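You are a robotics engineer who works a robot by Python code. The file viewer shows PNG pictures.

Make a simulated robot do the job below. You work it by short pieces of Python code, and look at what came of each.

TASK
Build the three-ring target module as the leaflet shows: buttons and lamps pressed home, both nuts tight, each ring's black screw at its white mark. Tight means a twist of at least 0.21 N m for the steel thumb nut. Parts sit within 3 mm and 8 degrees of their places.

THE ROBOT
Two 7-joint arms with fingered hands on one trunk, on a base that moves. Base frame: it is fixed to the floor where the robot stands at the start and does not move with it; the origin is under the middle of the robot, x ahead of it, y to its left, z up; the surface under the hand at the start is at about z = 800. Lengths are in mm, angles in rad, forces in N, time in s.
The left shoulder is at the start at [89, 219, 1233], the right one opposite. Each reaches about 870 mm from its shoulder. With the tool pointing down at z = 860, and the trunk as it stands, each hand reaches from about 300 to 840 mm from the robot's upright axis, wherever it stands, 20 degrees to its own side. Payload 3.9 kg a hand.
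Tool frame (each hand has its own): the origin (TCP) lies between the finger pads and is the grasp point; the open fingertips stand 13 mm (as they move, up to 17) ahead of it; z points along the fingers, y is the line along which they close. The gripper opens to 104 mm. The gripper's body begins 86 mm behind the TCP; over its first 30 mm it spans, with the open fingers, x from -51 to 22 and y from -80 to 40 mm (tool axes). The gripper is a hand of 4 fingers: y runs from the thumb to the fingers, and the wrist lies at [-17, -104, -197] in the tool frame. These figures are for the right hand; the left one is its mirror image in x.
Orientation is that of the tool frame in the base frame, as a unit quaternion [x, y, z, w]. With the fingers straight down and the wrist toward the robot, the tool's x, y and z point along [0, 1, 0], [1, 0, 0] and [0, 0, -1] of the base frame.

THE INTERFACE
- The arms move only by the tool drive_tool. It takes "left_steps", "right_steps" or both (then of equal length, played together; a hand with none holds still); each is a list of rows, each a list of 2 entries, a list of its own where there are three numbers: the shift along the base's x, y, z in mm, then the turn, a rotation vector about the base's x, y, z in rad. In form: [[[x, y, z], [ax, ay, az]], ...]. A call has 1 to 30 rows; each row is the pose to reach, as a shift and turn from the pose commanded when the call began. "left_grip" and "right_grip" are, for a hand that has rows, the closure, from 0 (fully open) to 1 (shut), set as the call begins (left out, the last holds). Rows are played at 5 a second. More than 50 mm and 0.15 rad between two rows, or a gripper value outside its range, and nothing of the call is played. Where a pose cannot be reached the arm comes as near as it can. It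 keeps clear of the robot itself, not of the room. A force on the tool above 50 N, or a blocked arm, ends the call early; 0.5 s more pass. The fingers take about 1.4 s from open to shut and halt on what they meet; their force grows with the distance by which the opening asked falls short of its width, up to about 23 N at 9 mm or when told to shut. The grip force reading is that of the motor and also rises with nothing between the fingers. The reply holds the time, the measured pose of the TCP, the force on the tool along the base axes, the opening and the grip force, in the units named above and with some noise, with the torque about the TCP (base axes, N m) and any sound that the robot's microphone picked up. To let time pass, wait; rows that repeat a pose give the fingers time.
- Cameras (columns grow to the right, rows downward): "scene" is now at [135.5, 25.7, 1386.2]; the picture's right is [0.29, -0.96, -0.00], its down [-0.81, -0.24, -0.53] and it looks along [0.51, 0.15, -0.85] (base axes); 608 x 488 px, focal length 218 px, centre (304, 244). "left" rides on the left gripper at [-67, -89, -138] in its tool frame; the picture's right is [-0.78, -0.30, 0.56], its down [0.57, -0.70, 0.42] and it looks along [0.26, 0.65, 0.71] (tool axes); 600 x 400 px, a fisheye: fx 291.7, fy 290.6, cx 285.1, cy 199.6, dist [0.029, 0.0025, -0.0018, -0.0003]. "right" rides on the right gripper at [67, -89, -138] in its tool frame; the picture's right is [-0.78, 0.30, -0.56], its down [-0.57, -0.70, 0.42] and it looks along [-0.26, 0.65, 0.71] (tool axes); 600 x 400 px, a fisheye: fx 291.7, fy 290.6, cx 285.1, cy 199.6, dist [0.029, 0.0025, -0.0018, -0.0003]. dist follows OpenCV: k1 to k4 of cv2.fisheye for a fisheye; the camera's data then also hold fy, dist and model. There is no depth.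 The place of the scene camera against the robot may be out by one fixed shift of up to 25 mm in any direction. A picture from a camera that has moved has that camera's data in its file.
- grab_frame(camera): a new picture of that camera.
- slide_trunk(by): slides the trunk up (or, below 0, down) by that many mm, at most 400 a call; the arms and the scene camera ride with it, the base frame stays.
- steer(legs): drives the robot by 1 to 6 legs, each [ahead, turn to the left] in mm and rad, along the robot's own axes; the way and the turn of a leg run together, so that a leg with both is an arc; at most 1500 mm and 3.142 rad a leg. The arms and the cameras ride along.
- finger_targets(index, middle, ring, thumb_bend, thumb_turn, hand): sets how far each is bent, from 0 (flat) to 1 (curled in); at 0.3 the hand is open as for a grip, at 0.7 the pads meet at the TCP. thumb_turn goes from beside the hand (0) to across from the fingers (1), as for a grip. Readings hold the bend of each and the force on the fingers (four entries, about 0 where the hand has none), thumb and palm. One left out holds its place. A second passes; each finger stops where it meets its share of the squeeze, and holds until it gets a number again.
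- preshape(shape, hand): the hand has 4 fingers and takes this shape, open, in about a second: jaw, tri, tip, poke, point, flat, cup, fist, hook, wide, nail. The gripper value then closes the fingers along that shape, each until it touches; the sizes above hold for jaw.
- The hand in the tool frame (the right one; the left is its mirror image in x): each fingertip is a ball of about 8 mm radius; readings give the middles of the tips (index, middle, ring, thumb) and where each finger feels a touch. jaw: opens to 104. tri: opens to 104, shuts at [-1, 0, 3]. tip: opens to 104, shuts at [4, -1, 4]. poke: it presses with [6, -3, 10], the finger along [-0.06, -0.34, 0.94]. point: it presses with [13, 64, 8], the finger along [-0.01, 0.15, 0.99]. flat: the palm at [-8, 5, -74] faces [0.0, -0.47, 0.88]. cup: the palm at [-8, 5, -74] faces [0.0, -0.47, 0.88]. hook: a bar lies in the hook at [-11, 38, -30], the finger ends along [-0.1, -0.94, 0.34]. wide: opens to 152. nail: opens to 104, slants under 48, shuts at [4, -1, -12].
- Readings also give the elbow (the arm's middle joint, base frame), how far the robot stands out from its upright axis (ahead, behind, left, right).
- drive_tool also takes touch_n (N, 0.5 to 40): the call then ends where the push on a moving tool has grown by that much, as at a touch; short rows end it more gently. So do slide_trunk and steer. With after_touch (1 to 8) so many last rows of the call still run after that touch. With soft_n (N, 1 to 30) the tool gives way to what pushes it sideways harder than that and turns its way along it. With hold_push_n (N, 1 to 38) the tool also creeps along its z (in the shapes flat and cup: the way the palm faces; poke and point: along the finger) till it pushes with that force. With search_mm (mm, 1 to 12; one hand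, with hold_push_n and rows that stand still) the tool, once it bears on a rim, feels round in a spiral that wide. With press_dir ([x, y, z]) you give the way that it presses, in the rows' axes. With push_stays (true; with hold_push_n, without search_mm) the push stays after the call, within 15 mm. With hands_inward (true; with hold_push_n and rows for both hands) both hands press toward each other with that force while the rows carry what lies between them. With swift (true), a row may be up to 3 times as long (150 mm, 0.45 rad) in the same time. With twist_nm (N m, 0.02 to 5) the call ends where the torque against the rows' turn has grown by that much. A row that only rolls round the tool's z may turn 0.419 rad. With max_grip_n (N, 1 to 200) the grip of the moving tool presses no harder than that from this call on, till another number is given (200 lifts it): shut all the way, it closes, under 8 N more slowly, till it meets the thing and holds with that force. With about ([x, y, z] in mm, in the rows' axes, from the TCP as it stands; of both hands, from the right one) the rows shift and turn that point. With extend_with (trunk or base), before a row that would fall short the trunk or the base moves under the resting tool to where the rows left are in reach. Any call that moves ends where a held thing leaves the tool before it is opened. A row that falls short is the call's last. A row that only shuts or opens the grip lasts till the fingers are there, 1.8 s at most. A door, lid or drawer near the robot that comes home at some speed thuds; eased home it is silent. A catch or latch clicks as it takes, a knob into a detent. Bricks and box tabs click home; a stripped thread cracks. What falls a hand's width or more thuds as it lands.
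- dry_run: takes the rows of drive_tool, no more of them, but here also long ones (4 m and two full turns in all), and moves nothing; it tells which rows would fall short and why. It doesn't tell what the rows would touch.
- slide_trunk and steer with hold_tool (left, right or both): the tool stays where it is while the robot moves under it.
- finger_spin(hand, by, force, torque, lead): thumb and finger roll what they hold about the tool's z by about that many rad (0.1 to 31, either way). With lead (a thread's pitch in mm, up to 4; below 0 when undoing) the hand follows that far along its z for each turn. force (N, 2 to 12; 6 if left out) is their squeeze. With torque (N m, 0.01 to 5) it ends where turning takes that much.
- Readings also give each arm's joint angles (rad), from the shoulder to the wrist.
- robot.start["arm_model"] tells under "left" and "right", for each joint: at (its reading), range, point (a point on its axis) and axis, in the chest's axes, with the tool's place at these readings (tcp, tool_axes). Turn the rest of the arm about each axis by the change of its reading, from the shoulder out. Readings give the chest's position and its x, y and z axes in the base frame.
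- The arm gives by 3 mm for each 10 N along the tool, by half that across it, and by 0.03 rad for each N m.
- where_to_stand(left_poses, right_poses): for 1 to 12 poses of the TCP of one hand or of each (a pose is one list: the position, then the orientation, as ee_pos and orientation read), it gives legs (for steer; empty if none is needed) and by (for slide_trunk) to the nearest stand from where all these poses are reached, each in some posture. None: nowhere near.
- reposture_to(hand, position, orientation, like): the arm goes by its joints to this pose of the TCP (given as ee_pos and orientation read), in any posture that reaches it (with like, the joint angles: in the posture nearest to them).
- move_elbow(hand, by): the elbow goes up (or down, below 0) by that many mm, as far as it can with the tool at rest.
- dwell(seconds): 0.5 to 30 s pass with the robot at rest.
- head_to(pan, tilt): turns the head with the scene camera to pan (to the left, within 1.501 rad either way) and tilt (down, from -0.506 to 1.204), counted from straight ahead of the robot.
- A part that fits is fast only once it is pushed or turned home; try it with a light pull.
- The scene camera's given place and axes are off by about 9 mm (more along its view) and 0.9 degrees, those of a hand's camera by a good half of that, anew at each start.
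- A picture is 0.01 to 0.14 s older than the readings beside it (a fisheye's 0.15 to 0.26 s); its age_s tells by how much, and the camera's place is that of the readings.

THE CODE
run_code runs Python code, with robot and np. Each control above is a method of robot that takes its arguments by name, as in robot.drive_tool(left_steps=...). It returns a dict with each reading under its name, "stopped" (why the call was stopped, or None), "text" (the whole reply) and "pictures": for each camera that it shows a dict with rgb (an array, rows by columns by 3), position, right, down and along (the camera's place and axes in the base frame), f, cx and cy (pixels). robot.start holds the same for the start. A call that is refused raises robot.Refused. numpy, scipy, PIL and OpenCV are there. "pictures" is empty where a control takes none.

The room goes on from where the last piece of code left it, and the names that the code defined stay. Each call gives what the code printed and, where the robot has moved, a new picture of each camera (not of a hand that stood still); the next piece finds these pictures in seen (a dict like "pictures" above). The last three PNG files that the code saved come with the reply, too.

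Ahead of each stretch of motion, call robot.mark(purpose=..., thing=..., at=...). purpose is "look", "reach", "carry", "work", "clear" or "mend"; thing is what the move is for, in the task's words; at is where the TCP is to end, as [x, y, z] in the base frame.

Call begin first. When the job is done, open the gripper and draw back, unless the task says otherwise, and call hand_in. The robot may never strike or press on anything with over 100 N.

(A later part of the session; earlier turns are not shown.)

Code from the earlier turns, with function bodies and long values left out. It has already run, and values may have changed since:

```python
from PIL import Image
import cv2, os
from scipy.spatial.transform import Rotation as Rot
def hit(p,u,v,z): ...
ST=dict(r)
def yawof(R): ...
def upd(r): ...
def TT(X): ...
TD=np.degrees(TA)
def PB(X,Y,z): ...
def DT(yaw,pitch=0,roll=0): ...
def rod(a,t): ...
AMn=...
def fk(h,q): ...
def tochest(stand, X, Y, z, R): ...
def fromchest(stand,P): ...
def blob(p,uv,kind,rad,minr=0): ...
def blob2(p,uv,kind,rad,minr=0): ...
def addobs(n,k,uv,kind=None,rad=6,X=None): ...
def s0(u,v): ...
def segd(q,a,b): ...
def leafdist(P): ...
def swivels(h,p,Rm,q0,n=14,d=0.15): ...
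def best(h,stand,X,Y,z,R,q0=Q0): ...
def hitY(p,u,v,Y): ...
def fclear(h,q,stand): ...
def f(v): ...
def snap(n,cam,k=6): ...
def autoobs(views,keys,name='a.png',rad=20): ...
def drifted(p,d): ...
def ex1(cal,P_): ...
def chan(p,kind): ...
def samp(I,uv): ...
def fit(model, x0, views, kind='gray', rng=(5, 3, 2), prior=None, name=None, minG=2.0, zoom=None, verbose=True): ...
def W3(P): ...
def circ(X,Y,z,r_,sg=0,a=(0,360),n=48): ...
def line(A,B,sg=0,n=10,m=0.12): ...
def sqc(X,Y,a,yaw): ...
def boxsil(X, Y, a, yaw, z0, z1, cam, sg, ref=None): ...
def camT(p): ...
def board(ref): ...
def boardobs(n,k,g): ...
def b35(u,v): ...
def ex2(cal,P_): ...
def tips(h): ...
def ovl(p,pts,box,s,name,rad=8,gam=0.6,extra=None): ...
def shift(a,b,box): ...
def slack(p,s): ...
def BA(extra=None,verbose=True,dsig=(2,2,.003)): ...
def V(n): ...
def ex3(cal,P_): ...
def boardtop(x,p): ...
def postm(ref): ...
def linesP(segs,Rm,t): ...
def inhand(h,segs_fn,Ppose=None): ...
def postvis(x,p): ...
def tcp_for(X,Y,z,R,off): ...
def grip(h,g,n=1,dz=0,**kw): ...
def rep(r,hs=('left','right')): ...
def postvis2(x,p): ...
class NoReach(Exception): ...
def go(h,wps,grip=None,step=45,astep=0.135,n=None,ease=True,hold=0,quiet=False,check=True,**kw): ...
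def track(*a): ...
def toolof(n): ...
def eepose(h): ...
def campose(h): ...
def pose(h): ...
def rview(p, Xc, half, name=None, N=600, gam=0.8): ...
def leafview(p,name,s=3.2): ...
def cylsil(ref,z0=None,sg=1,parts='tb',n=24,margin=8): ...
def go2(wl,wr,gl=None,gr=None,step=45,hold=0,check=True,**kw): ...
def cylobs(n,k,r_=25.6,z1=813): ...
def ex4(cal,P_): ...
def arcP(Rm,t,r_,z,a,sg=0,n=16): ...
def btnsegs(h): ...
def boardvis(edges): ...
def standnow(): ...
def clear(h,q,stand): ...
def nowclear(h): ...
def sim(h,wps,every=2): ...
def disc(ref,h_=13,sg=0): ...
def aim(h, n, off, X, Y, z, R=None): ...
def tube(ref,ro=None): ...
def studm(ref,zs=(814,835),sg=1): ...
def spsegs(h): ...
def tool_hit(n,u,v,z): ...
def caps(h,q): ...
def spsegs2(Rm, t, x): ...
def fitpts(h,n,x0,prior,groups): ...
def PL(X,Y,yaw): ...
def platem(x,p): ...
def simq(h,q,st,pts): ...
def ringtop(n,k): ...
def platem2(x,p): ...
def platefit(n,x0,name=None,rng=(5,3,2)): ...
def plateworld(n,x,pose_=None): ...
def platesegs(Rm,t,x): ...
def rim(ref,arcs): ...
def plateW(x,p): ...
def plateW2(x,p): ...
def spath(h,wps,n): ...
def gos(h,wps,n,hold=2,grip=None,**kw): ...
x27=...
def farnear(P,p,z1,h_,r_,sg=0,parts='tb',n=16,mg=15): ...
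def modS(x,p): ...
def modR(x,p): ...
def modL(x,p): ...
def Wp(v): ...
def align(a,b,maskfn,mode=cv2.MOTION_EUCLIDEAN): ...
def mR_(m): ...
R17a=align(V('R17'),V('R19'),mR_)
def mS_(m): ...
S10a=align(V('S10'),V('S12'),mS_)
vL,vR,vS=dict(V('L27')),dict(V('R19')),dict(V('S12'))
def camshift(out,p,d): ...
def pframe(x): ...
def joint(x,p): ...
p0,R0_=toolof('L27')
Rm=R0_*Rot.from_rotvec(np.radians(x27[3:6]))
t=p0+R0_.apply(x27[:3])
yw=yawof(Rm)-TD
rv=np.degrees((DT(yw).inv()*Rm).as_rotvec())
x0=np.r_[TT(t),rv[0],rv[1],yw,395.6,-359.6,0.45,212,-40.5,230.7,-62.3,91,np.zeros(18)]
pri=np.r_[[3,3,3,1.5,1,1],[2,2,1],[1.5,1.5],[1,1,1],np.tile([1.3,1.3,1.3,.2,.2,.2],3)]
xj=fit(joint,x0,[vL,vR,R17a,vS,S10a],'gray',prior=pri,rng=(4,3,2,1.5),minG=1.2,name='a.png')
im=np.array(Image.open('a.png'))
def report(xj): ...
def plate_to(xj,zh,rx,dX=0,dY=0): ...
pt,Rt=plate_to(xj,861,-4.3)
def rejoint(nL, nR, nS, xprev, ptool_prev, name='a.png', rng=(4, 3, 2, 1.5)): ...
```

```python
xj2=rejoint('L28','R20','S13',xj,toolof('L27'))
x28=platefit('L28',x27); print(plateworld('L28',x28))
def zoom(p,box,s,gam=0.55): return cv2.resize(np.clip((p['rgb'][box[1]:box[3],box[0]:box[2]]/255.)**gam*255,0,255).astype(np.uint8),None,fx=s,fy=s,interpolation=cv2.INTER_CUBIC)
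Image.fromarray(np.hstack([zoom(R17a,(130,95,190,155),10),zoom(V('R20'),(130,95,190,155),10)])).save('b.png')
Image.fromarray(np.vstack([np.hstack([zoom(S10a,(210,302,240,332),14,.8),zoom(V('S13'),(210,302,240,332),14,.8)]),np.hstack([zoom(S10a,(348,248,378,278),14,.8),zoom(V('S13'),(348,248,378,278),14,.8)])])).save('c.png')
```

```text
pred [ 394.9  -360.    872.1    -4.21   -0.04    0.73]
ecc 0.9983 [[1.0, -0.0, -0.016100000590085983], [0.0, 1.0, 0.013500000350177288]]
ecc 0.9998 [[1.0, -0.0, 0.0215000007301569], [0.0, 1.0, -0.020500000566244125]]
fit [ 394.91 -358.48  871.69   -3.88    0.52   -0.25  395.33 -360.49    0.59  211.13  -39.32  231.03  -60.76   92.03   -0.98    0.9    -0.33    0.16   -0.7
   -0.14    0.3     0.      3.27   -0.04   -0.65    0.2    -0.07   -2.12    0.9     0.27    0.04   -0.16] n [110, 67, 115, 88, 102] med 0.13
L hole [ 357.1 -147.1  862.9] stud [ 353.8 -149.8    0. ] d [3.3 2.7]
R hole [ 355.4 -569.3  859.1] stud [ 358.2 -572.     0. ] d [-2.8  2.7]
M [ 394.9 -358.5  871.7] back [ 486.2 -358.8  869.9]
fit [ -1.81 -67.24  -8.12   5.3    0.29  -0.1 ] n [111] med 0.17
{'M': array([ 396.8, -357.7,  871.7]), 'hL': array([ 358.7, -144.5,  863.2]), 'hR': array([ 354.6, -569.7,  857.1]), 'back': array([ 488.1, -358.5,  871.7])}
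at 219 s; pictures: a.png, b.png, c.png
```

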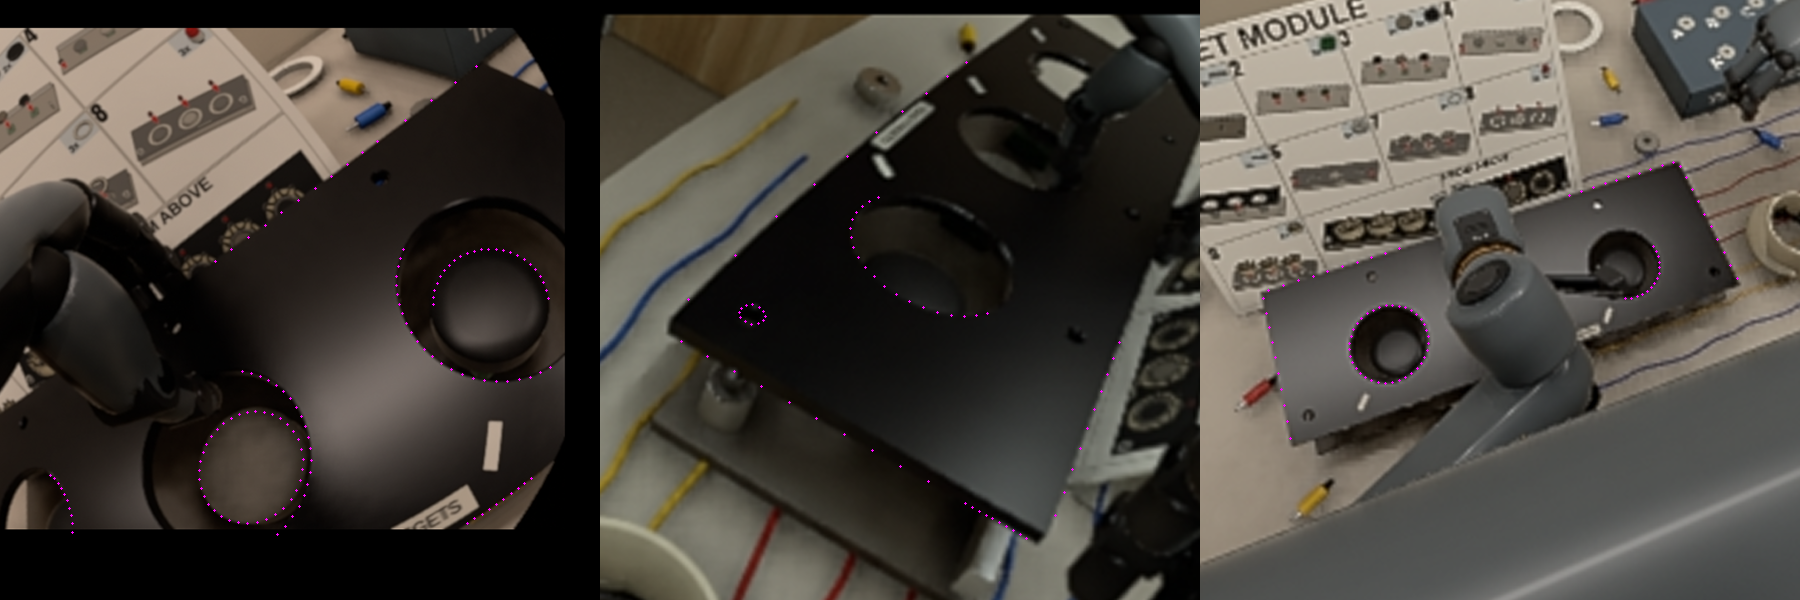

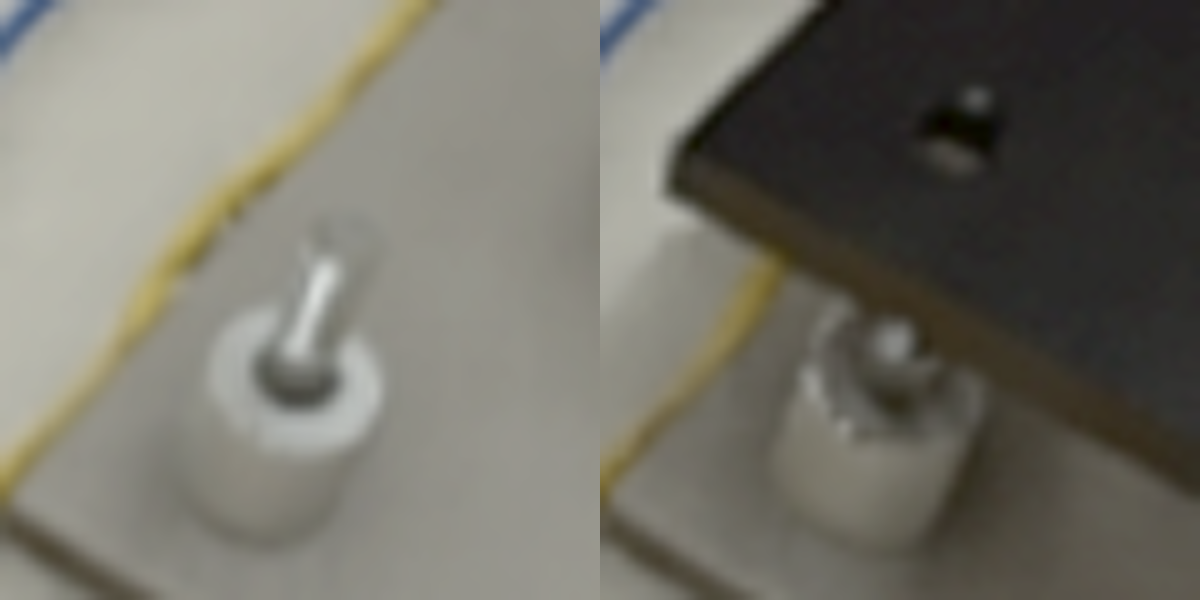

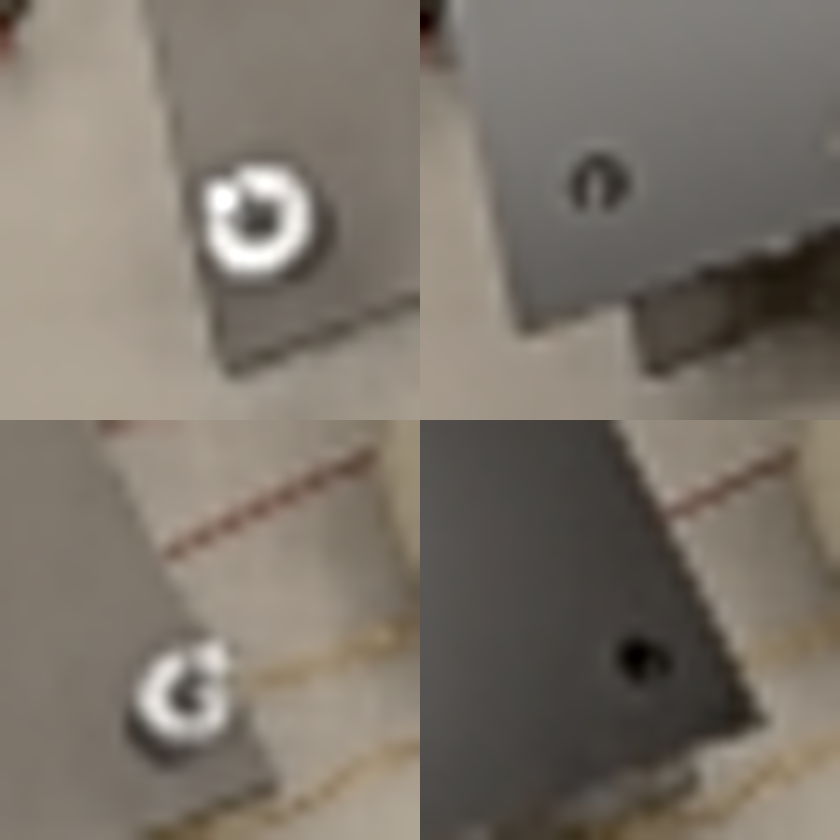

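```python
snap('L29','left'); snap('R21','right'); snap('S14','scene')
x29=platefit('L29',x28); 
xj3=rejoint('L29','R21','S14',xj2,pose('left'))
print(ST['left_fingertips'])
```

```text
fit [ -1.81 -67.25  -8.14   5.29   0.29  -0.11] n [110] med 0.15
pred [ 394.9  -358.5   871.7    -3.88    0.52   -0.26]
ecc 0.9983 [[1.0, -0.0, -0.012799999676644802], [0.0, 1.0, 0.012400000356137753]]
ecc 0.9998 [[1.0, -9.999999747378752e-05, 0.02280000038444996], [9.999999747378752e-05, 1.0, -0.02500000037252903]]
fit [ 394.69 -358.56  871.79   -3.89    0.58   -0.23  395.11 -360.46    0.59  211.28  -39.29  231.    -60.9    92.1    -0.88    1.2    -0.37    0.1    -0.74
   -0.16    0.07    0.2     3.09   -0.01   -0.72    0.19   -0.07   -2.75    0.89    0.32    0.02   -0.14] n [113, 67, 115, 89, 102] med 0.12
L hole [ 356.8 -147.   863.3] stud [ 353.7 -149.6    0. ] d [3.1 2.6]
R hole [ 355.2 -569.6  859. ] stud [ 358.  -572.1    0. ] d [-2.8  2.5]
M [ 394.7 -358.6  871.8] back [ 486.  -358.9  870. ]
[[-8.7, 29.0, 4.5], [11.2, 29.5, 2.7], [31.7, 30.0, -0.2], [1.4, -36.1, 2.5]]
at 219 s; pictures: a.png
```

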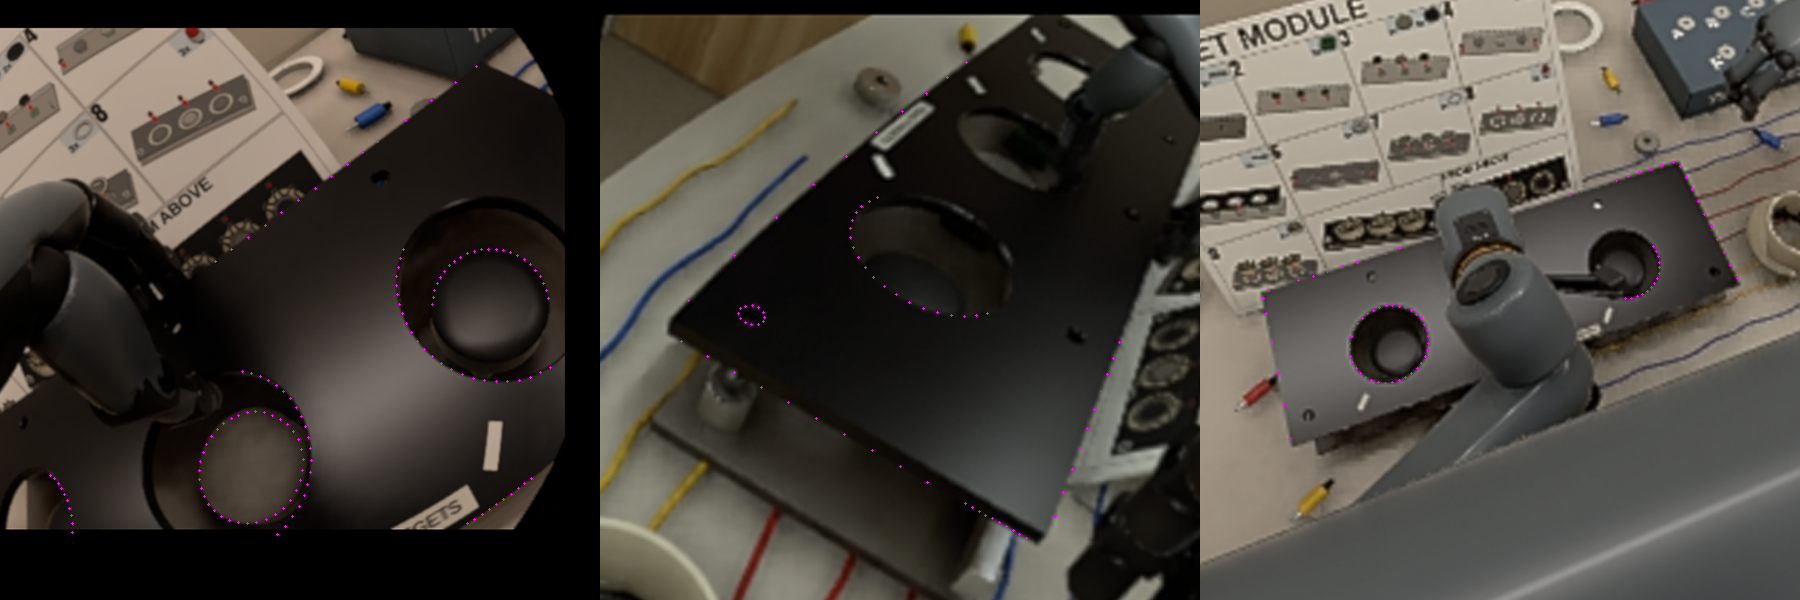

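```python
xq=xj3.copy(); xq[5]=-0.15
pt,Rt=plate_to(xq,860,-4.2,dY=-0.4); pt2=pt+[0,0,-2.5]; print(TT(pt),yawof(Rt)-TD,TT(pose('left')[0]))
prev=pose('left')
robot.mark(purpose='carry',thing='front plate',at=pt2.round().tolist())
r=gos('left',[(pt,Rt),(pt2,Rt)],7,hold=3)
snap('L30','left'); snap('R22','right'); snap('S15','scene')
x30=platefit('L30',x28); 
xj4=rejoint('L30','R22','S15',xj3,prev)
def views2(nR,nS):
    Image.fromarray(np.hstack([zoom(R17a,(130,95,190,155),10),zoom(V(nR),(130,95,190,155),10)])).save('b.png')
    Image.fromarray(np.vstack([np.hstack([zoom(S10a,(210,302,240,332),14,.8),zoom(V(nS),(210,302,240,332),14,.8)]),np.hstack([zoom(S10a,(348,248,378,278),14,.8),zoom(V(nS),(348,248,378,278),14,.8)])])).save('c.png')
views2('R22','S15')
```

```text
[ 463.2 -357.8  875.5] 0.06112909807386835 [ 463.5 -356.4  876. ]
t 220.6 stopped: None
  left T [ 462.9 -356.9  874. ] yawT -0.1 tiltT [10.6 -0.1] F [ 0.4 -0.4 -5.9] Tq [-0.   -0.23  0.01] gap 43.3 gf 22.7 [13.5, 6.6, 2.3, 0.1, 25.1, 0.0]
fit [ -3.   -67.33  -7.88   5.11   0.4   -0.77] n [108] med 0.12
pred [ 394.1  -359.7   869.4    -4.26   -0.06    0.29]
ecc 0.9988 [[1.0, -9.999999747378752e-05, 0.023499999195337296], [9.999999747378752e-05, 1.0, -0.08259999752044678]]
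ecc 0.9997 [[1.0, -9.999999747378752e-05, 0.040800001472234726], [9.999999747378752e-05, 1.0, -0.04470000043511391]]
fit [ 393.92 -361.26  868.98   -4.49   -0.03    0.97  394.92 -360.04    0.56  211.37  -39.27  230.87  -60.99   92.21   -0.92    1.77   -0.18    0.09   -0.69
   -0.15    0.02   -0.1     2.99    0.02   -0.8     0.2    -0.07   -3.05    0.66    0.32   -0.01   -0.13] n [112, 64, 116, 89, 102] med 0.13
L hole [ 351.8 -150.6  857.8] stud [ 353.6 -149.1    0. ] d [-1.8 -1.5]
R hole [ 359.  -573.3  858.1] stud [ 357.7 -571.8    0. ] d [ 1.3 -1.5]
M [ 393.9 -361.3  869. ] back [ 485.3 -359.7  868.1]
at 221 s; pictures: scene, a.png, b.png, c.png
```

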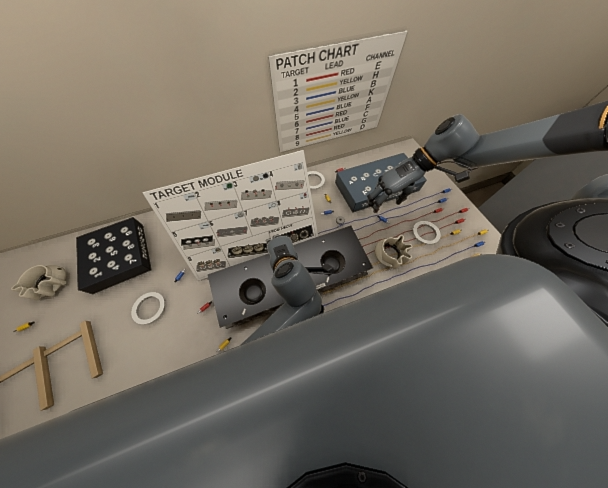

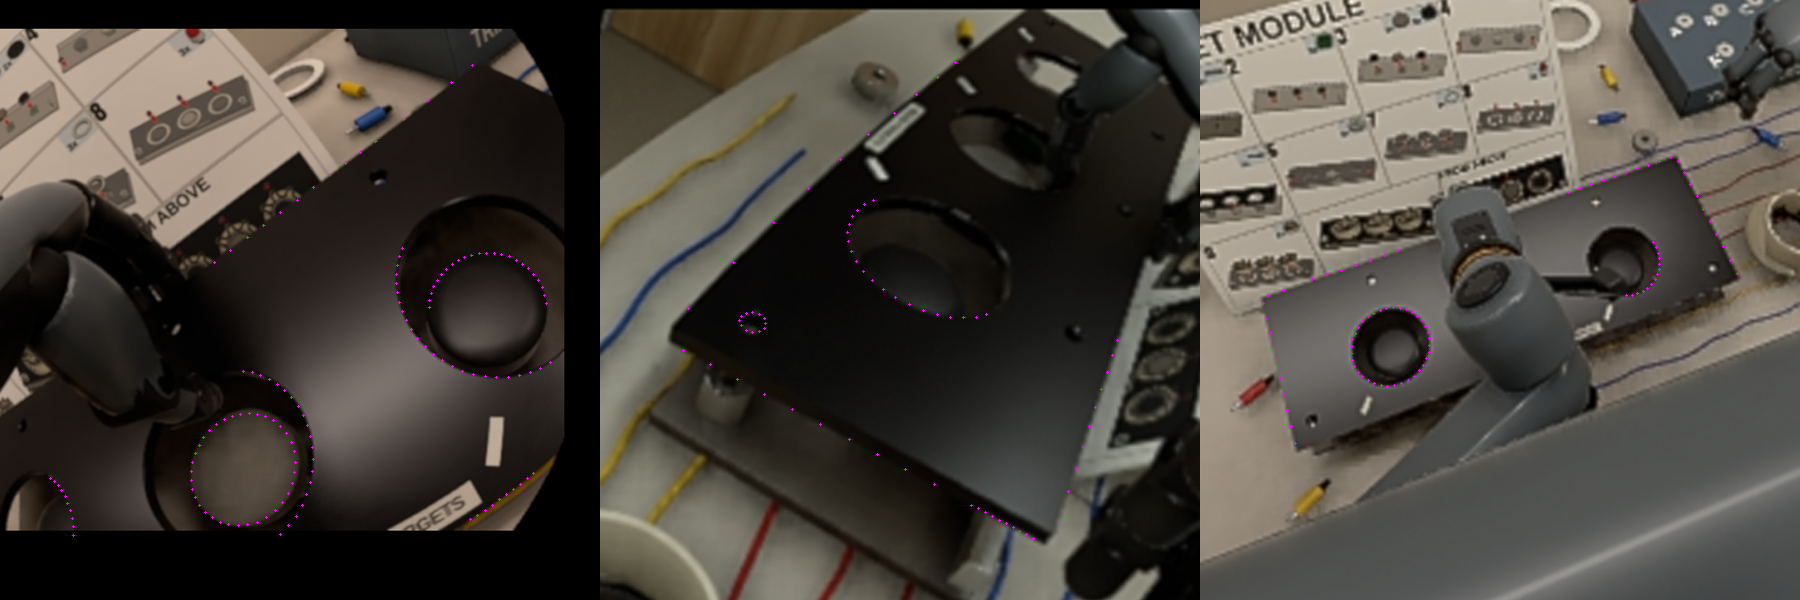

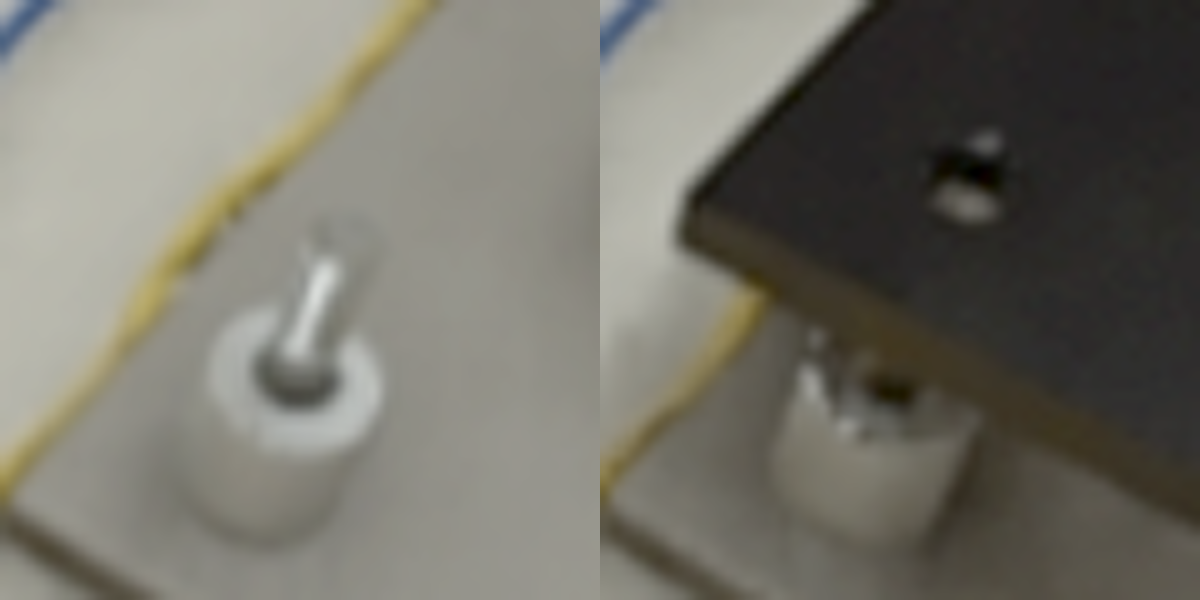

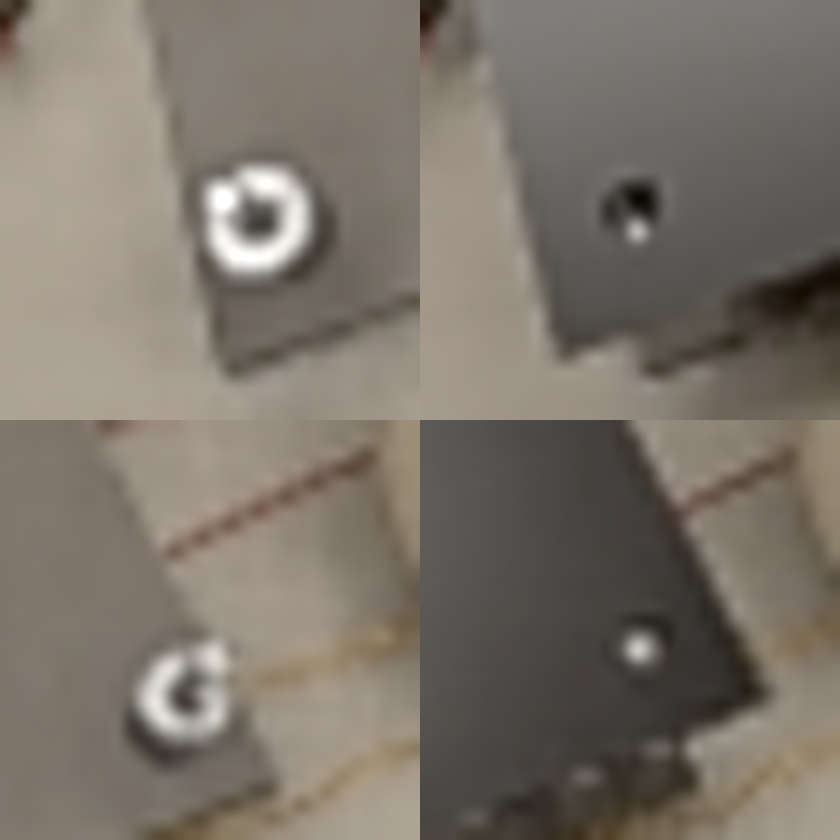

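```python
def px(box,s,u,v): return (box[0]+(u+.5)/s-.5,box[1]+(v+.5)/s-.5)
bL=(210,302); bR=(348,248); bb=(130,95)
def H(p,uv,z): return TT(hit(p,uv[0],uv[1],z))
try:
    H(vS,(1,1),800)
except Exception as e:
    def H(p,uv,z): return TT(hit(p,uv,z))
print('scene L spacer',H(vS,px(bL,14,258,219),832),'tip',H(vS,px(bL,14,221,197),856),'hole',H(vS,px(bL,14,212,210),866))
print('scene R spacer',H(vS,px(bR,14,186,278),832),'tip',H(vS,px(bR,14,214,239),856),'hole',H(vS,px(bR,14,223,225),866))
print('right R spacer',H(vR,px(bb,10,296,378),832),'tip',H(vR,px(bb,10,343,240),855),'hole',H(vR,px(bb,10,369,180),866))
P=PL(*xj4[6:9])
def axis(l): return np.array([PB(*P(xj4[10],l,z)) for z in np.linspace(832,866,18)])
a=ovl(V('S15'),[],np.array([215,306,237,328]),28,None,extra=[axis(xj4[9])],gam=.8); b=ovl(S10a,[],np.array([215,306,237,328]),28,None,extra=[axis(xj4[9])],gam=.8)
c=ovl(V('S15'),[],np.array([352,254,374,276]),28,None,extra=[axis(-xj4[9])],gam=.8); d=ovl(S10a,[],np.array([352,254,374,276]),28,None,extra=[axis(-xj4[9])],gam=.8)
Image.fromarray(np.vstack([np.hstack([b,a]),np.hstack([d,c])])).save('a.png')
```

```text
scene L spacer [ 354.4 -148.7  832. ] tip [ 354.9 -148.9  856. ] hole [ 350.4 -149.5  866. ]
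scene R spacer [ 357.2 -571.9  832. ] tip [ 356.9 -572.3  856. ] hole [ 356.3 -571.5  866. ]
right R spacer [ 360.4 -572.   832. ] tip [ 359.5 -572.2  855. ] hole [ 360.  -573.5  866. ]
at 221 s; pictures: a.png
```

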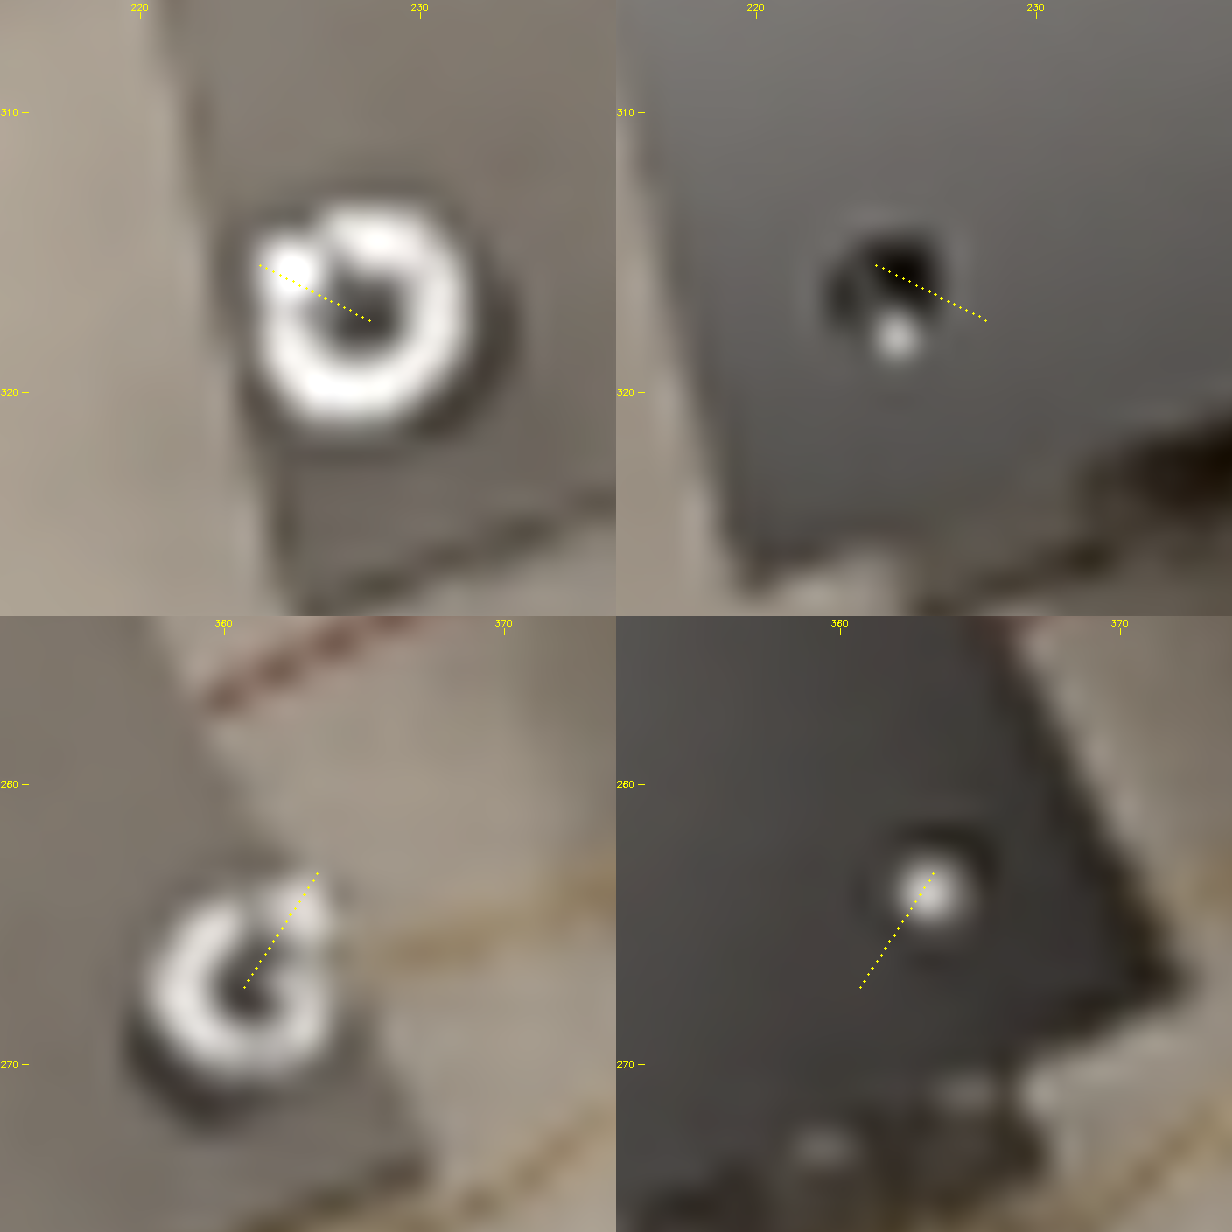

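```python
prev=pose('left'); Rm,t=pframe(xj4); c=t+Rm.apply([0,30,4])
D=Rot.from_euler('z',-0.3,degrees=True); sh=PB(1.8,0.8,0)
p1=c+sh+D.apply(prev[0]-c); R1=D*prev[1]; p2=p1+[0,0,-8]
robot.mark(purpose='carry',thing='front plate',at=p2.round().tolist())
d1=(p1-prev[0]); rv=D.as_rotvec()
rows=[[(d1*k).round(2).tolist(),(rv*k).round(5).tolist()] for k in(.3,.7,1,1)]+[[(d1+[0,0,-z]).round(2).tolist(),rv.round(5).tolist()] for z in(1,2.2,3.6,5,6.5,8,8,8)]
r=upd(robot.drive_tool(left_steps=rows,touch_n=4)); rep(r,('left',))
snap('L31','left'); snap('R23','right'); snap('S16','scene')
x31=platefit('L31',x30); 
xj5=rejoint('L31','R23','S16',xj4,prev); views2('R23','S16')
```

```text
t 223.5 stopped: None
  left T [ 464.7 -356.1  865.4] yawT -0.1 tiltT [10.6 -0.1] F [ 0.1 -0.3 -6.1] Tq [-0.02 -0.21  0.05] gap 43.3 gf 23.2 [13.0, 7.1, 2.6, 0.0, 25.9, 0.0]
fit [ -1.78 -67.1   -7.94   5.24   0.96  -0.06] n [99] med 0.16
pred [ 395.7  -360.4   860.4    -4.49   -0.1     0.98]
ecc 0.9967 [[1.0, -0.0, 0.08179999887943268], [0.0, 1.0, 0.014499999582767487]]
ecc 0.9997 [[1.0, -9.999999747378752e-05, 0.030700000002980232], [9.999999747378752e-05, 1.0, -0.03869999945163727]]
fit [ 395.88 -359.97  859.61   -4.87    0.61    0.38  394.74 -361.03    0.58  211.41  -39.17  231.66  -61.75   91.93   -0.69    0.83    0.07    0.4    -0.66
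   -0.38   -0.26    0.99    3.04    0.01   -0.81    0.19   -0.02   -3.35    0.65    0.38   -0.01   -0.07] n [93, 56, 117, 89, 103] med 0.15
L hole [ 356.  -148.7  850.5] stud [ 353.5 -150.     0. ] d [2.5 1.3]
R hole [ 359.1 -571.5  846.1] stud [ 357.7 -572.8    0. ] d [1.4 1.3]
M [ 395.9 -360.   859.6] back [ 487.2 -359.3  859.4]
at 224 s; pictures: scene, left, a.png, b.png, c.png
```

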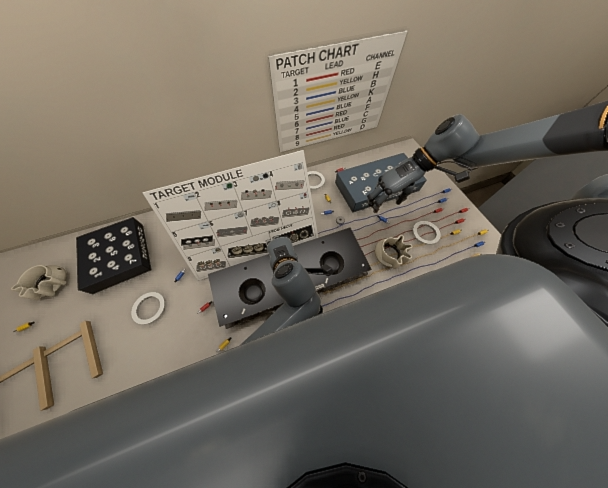

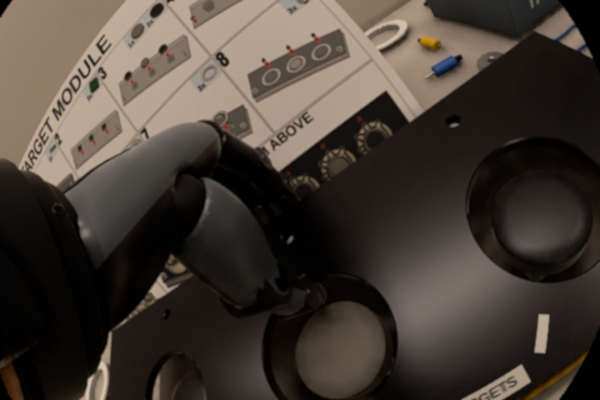

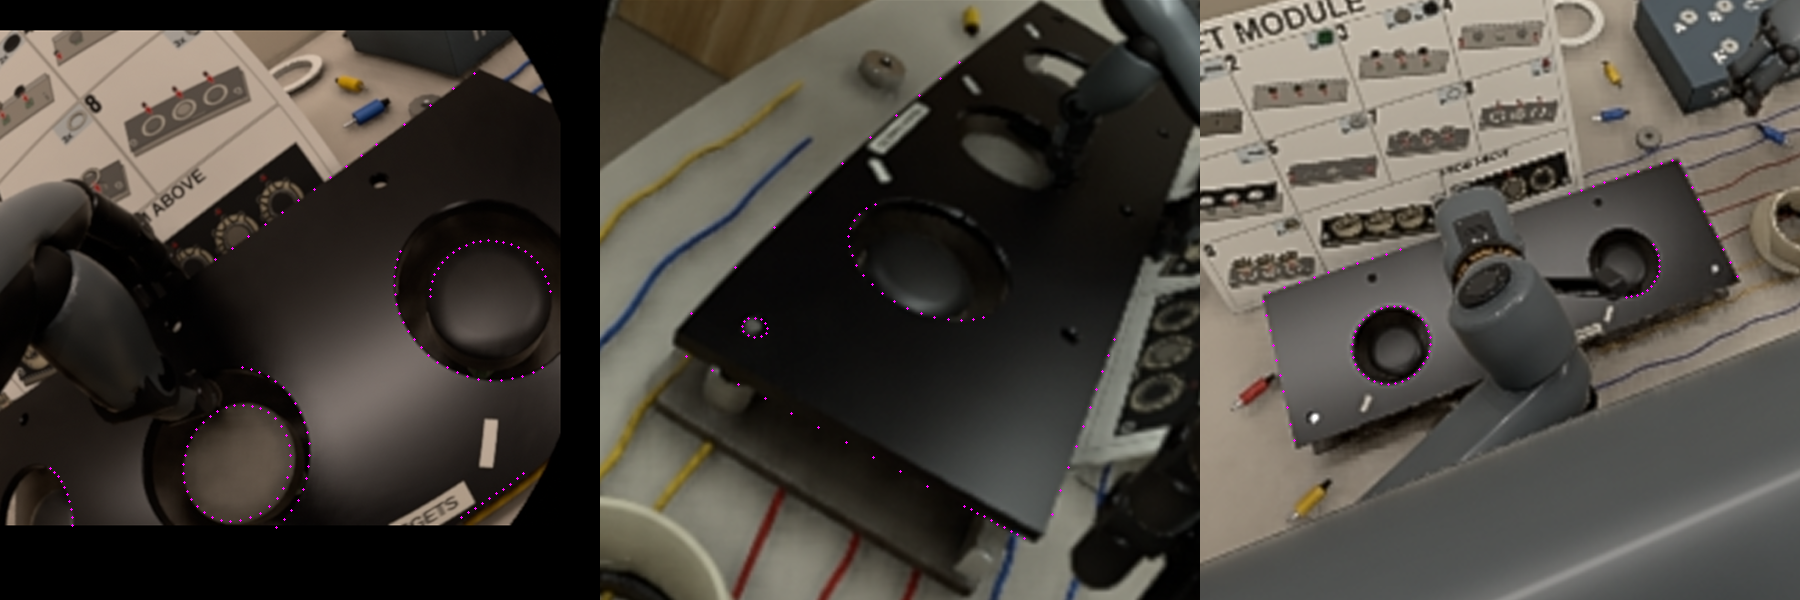

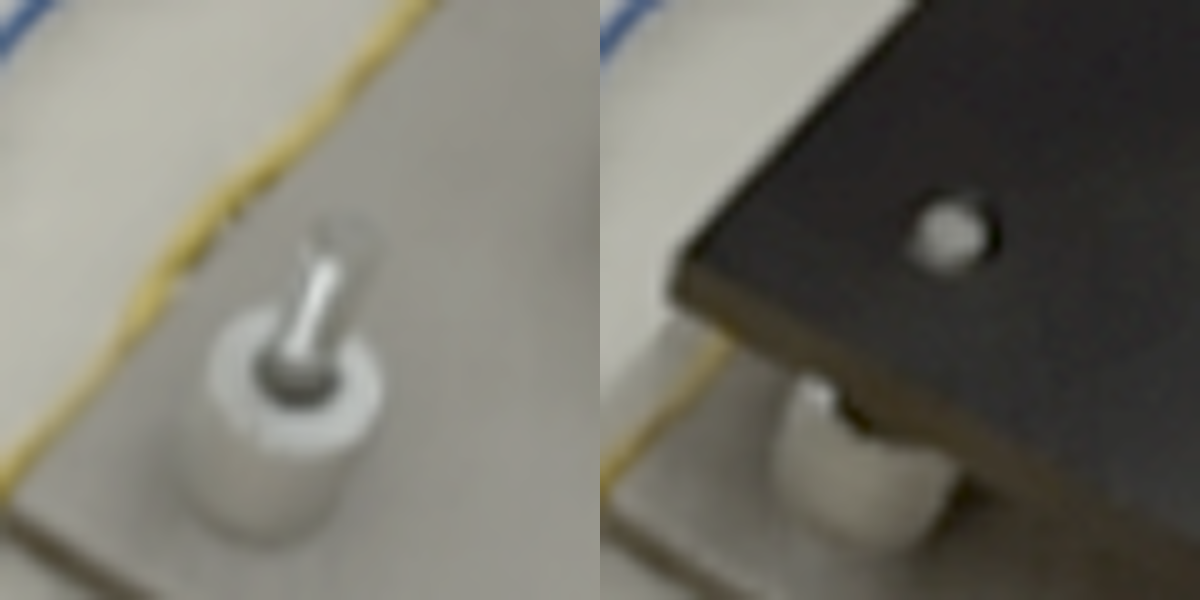

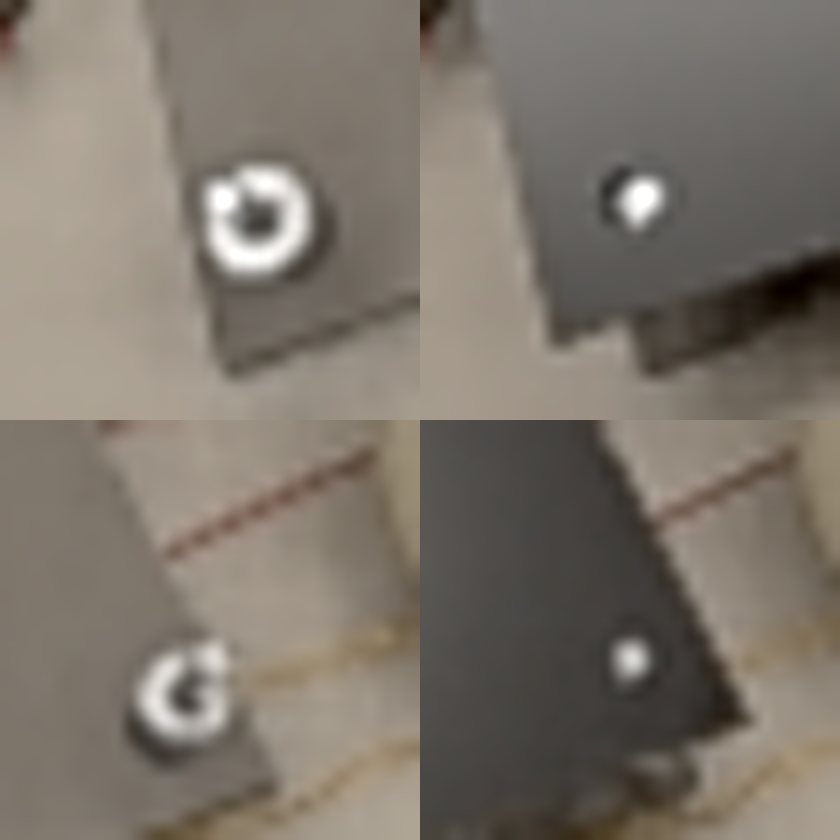

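```python
robot.mark(purpose='clear',thing='front plate',at=(pose('left')[0]+[0,0,30]).round().tolist())
r=upd(robot.drive_tool(left_steps=[[[0,0,0],[0,0,0]]]*3,left_grip=0.45)); rep(r,('left',)); print(ST['left_fingertips'])
snap('R24','right'); snap('S17','scene'); snap('L32','left')
Image.fromarray(zoom(V('R24'),(110,0,340,230),4)).save('a.png'); Image.fromarray(zoom(V('S17'),(200,215,390,340),6,.8)).save('b.png')
```

```text
t 225.3 stopped: None
  left T [ 464.7 -356.4  865.6] yawT -0.1 tiltT [10.7 -0.2] F [0.3 0.3 0.4] Tq [ 0.04 -0.   -0.02] gap 56.6 gf 0.1 [0.0, 0.0, 0.0, 0.0, 0.5, 0.0]
[[-10.4, 35.1, 4.3], [10.7, 35.9, 4.6], [33.5, 35.5, -0.2], [1.1, -38.3, 2.5]]
at 225 s; pictures: scene, left, a.png, b.png
```

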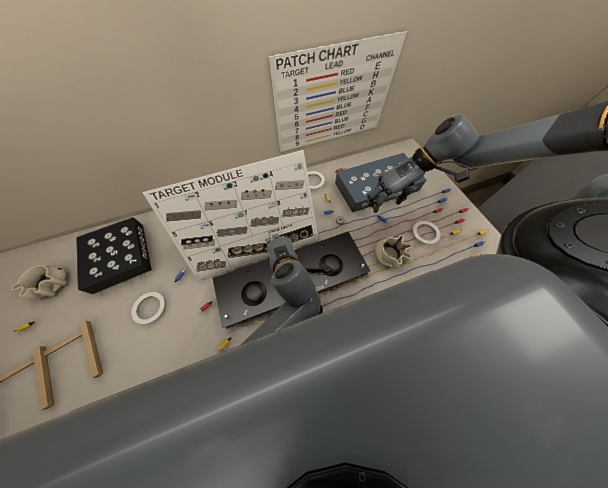

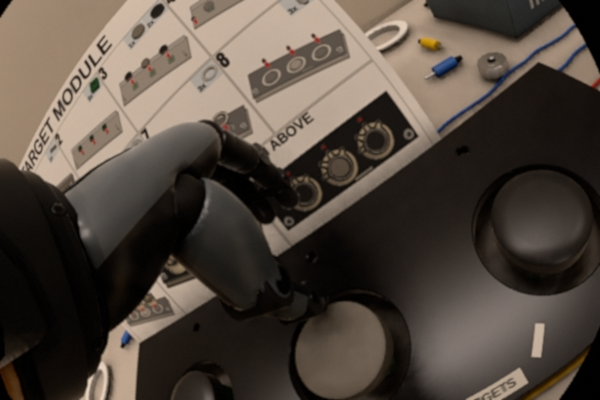

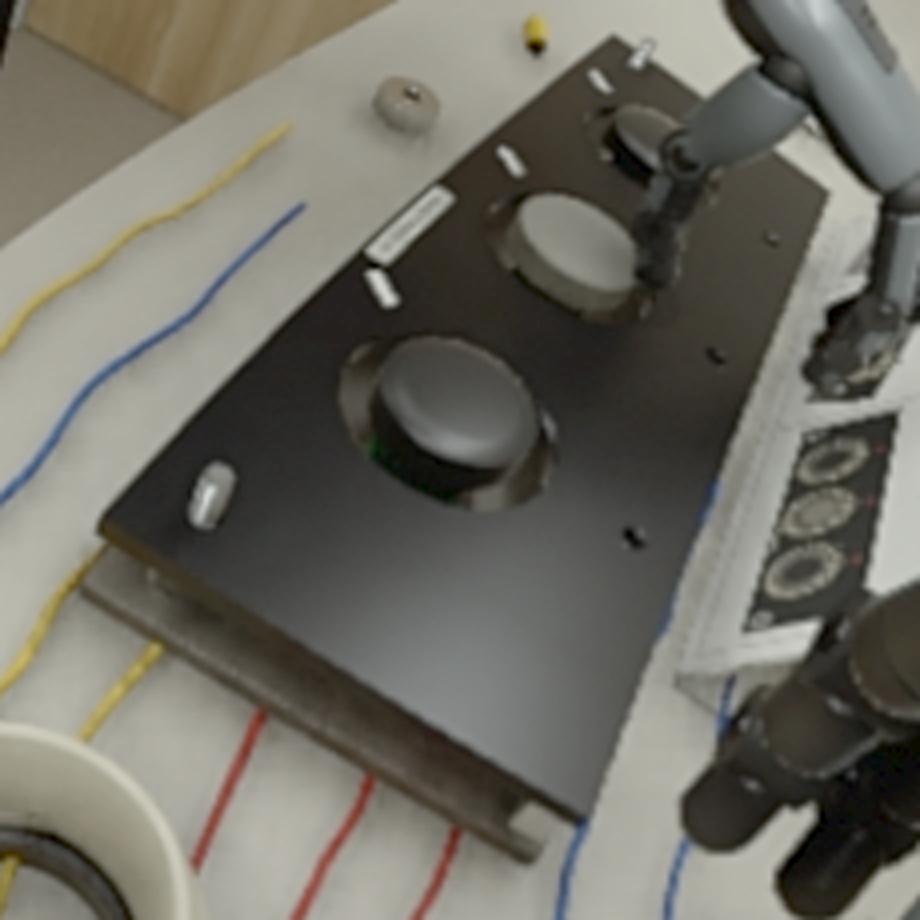

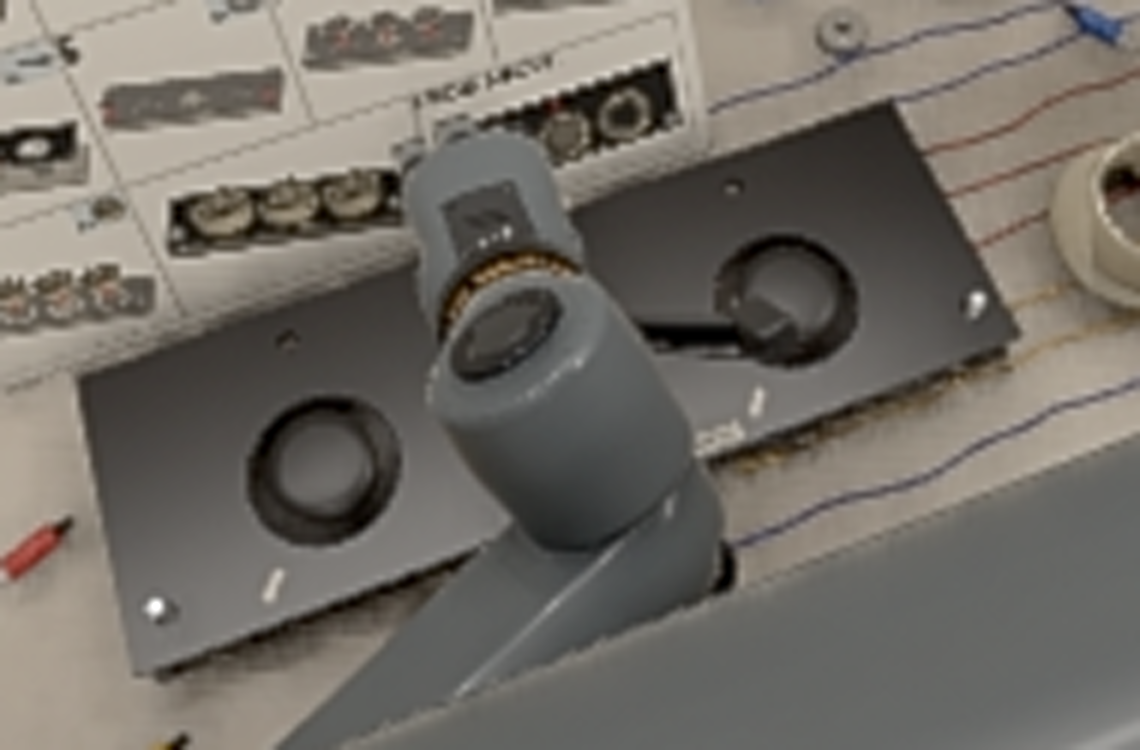

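```python
st=standnow(); print(st)
for h in('left','right'):
    q=np.array(ST[h+'_joint angles']); pts=fk(h,q)[2]; print(h,'shoulder',fromchest(st,pts[1]).round(),'wrist',fromchest(st,pts[5]).round(),AMn[h]['rg'].round(2).tolist())
def scan(h,X,Y,z,yaws,st=None,pitch=0):
    st=st or standnow(); q0=np.array(ST[h+'_joint angles']); rg=AMn[h]['rg']
    for y in yaws:
        p_,Rm=tochest(st,X,Y,z,DT(y,pitch)); qs=swivels(h,p_,Rm,q0)
        if not qs: print(h,y,'no'); continue
        mg=[min((q-rg[:,0]).min(),(rg[:,1]-q).min()) for q in qs]; b=qs[int(np.argmax(mg))]
        print(h,y,'margin %.2f'%max(mg),b.round(2),'elbow',fromchest(st,fk(h,b)[2][3]).round(),'n',len(qs))
scan('left',285,-282,813,range(-120,61,30)); scan('left',354,-149,855,range(-120,61,30))
scan('right',563,-593,813,[60,85]); scan('right',357,-572,855,[40,60,85,100])
Image.fromarray(np.hstack([rview(V('R24'),PB(285,-282,807),30),rview(V('R24'),PB(563,-593,807),30),rview(V('L32'),PB(563,-593,807),30)])).save('a.png')
```

```text
(np.float64(73.82476348418749), np.float64(-301.7864547929608), np.float64(-0.31227562801596065), 1310.4)
left shoulder [ 144.  -79. 1310.] wrist [ 324. -339. 1040.] [[-1.15, 2.97], [-0.4, 2.57], [-2.57, 2.57], [0.03, 2.51], [-2.86, 2.86], [-2.01, 2.01], [-3.0, 3.0]]
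right shoulder [ 161. -522. 1322.] wrist [ 490. -797. 1144.] [[-1.15, 2.97], [-0.4, 2.57], [-2.57, 2.57], [0.03, 2.51], [-2.86, 2.86], [-2.01, 2.01], [-3.0, 3.0]]
left -120 margin 0.34 [ 1.17  0.78 -2.21  2.17  0.66 -0.27 -0.09] elbow [ 403.   60. 1240.] n 29
left -90 margin 0.38 [ 0.95  0.9  -2.18  2.13 -0.26 -0.4   0.98] elbow [ 359.  101. 1208.] n 29
left -60 margin 0.36 [ 0.86  0.86 -2.2   2.15 -0.51 -0.8   1.55] elbow [ 345.   99. 1183.] n 29
left -30 margin 0.41 [-0.73  0.44 -0.97  2.11 -0.62 -0.73  0.5 ] elbow [ -48.    2. 1102.] n 28
left 0 margin 0.52 [-0.63  0.41 -1.11  1.99 -0.99 -1.05  1.27] elbow [ -27.   -3. 1084.] n 24
left 30 margin 0.57 [-0.56  0.26 -1.18  1.86 -1.03 -1.44  1.7 ] elbow [  -8.  -42. 1063.] n 21
left 60 margin 0.36 [-0.63  0.   -1.09  1.71 -1.09 -1.65  2.  ] elbow [ -14. -118. 1066.] n 12
left -120 margin 0.27 [ 1.5   1.11 -2.29  2.25  2.08 -0.3  -1.47] elbow [ 379.  110. 1353.] n 24
left -90 margin 0.32 [ 1.13  1.36 -2.24  2.13 -0.44  0.07  1.05] elbow [ 303.  172. 1312.] n 29
left -60 margin 0.32 [ 0.99  1.41 -2.19  2.19 -0.82 -0.29  1.73] elbow [ 279.  184. 1301.] n 29
left -30 margin 0.21 [ 0.92  1.33 -2.24  2.3  -0.64 -0.81  1.93] elbow [ 285.  178. 1277.] n 29
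left 0 margin 0.22 [-0.89  0.25 -0.62  2.29 -0.54 -0.82  0.54] elbow [ -80.  -53. 1117.] n 29
left 30 margin 0.34 [-0.81  0.2  -0.73  2.18 -0.91 -1.12  1.21] elbow [ -62.  -63. 1099.] n 25
left 60 margin 0.45 [-0.64  0.13 -0.8   2.07 -0.95 -1.55  1.66] elbow [ -19.  -77. 1067.] n 16
right 60 margin 1.23 [ 0.23  1.01 -0.69  1.28 -1.29  0.77  1.77] elbow [ 221. -757. 1152.] n 26
right 85 margin 1.12 [ 0.69  1.11 -1.4   1.16 -0.7   0.84  1.2 ] elbow [ 298. -755. 1211.] n 22
right 40 margin 0.42 [-0.13  1.68 -0.97  2.09 -1.39 -0.06  2.37] elbow [ 144. -816. 1316.] n 29
right 60 margin 0.53 [-0.53  1.4  -0.41  1.99 -1.24  0.42  1.78] elbow [  82. -806. 1259.] n 29
right 85 margin 0.61 [-0.23  1.47 -0.66  1.91 -1.09  0.66  1.4 ] elbow [ 129. -811. 1262.] n 21
right 100 margin 0.67 [-0.17  1.38 -0.62  1.84 -1.22  0.91  1.3 ] elbow [ 136. -806. 1236.] n 20
at 225 s; pictures: a.png
```

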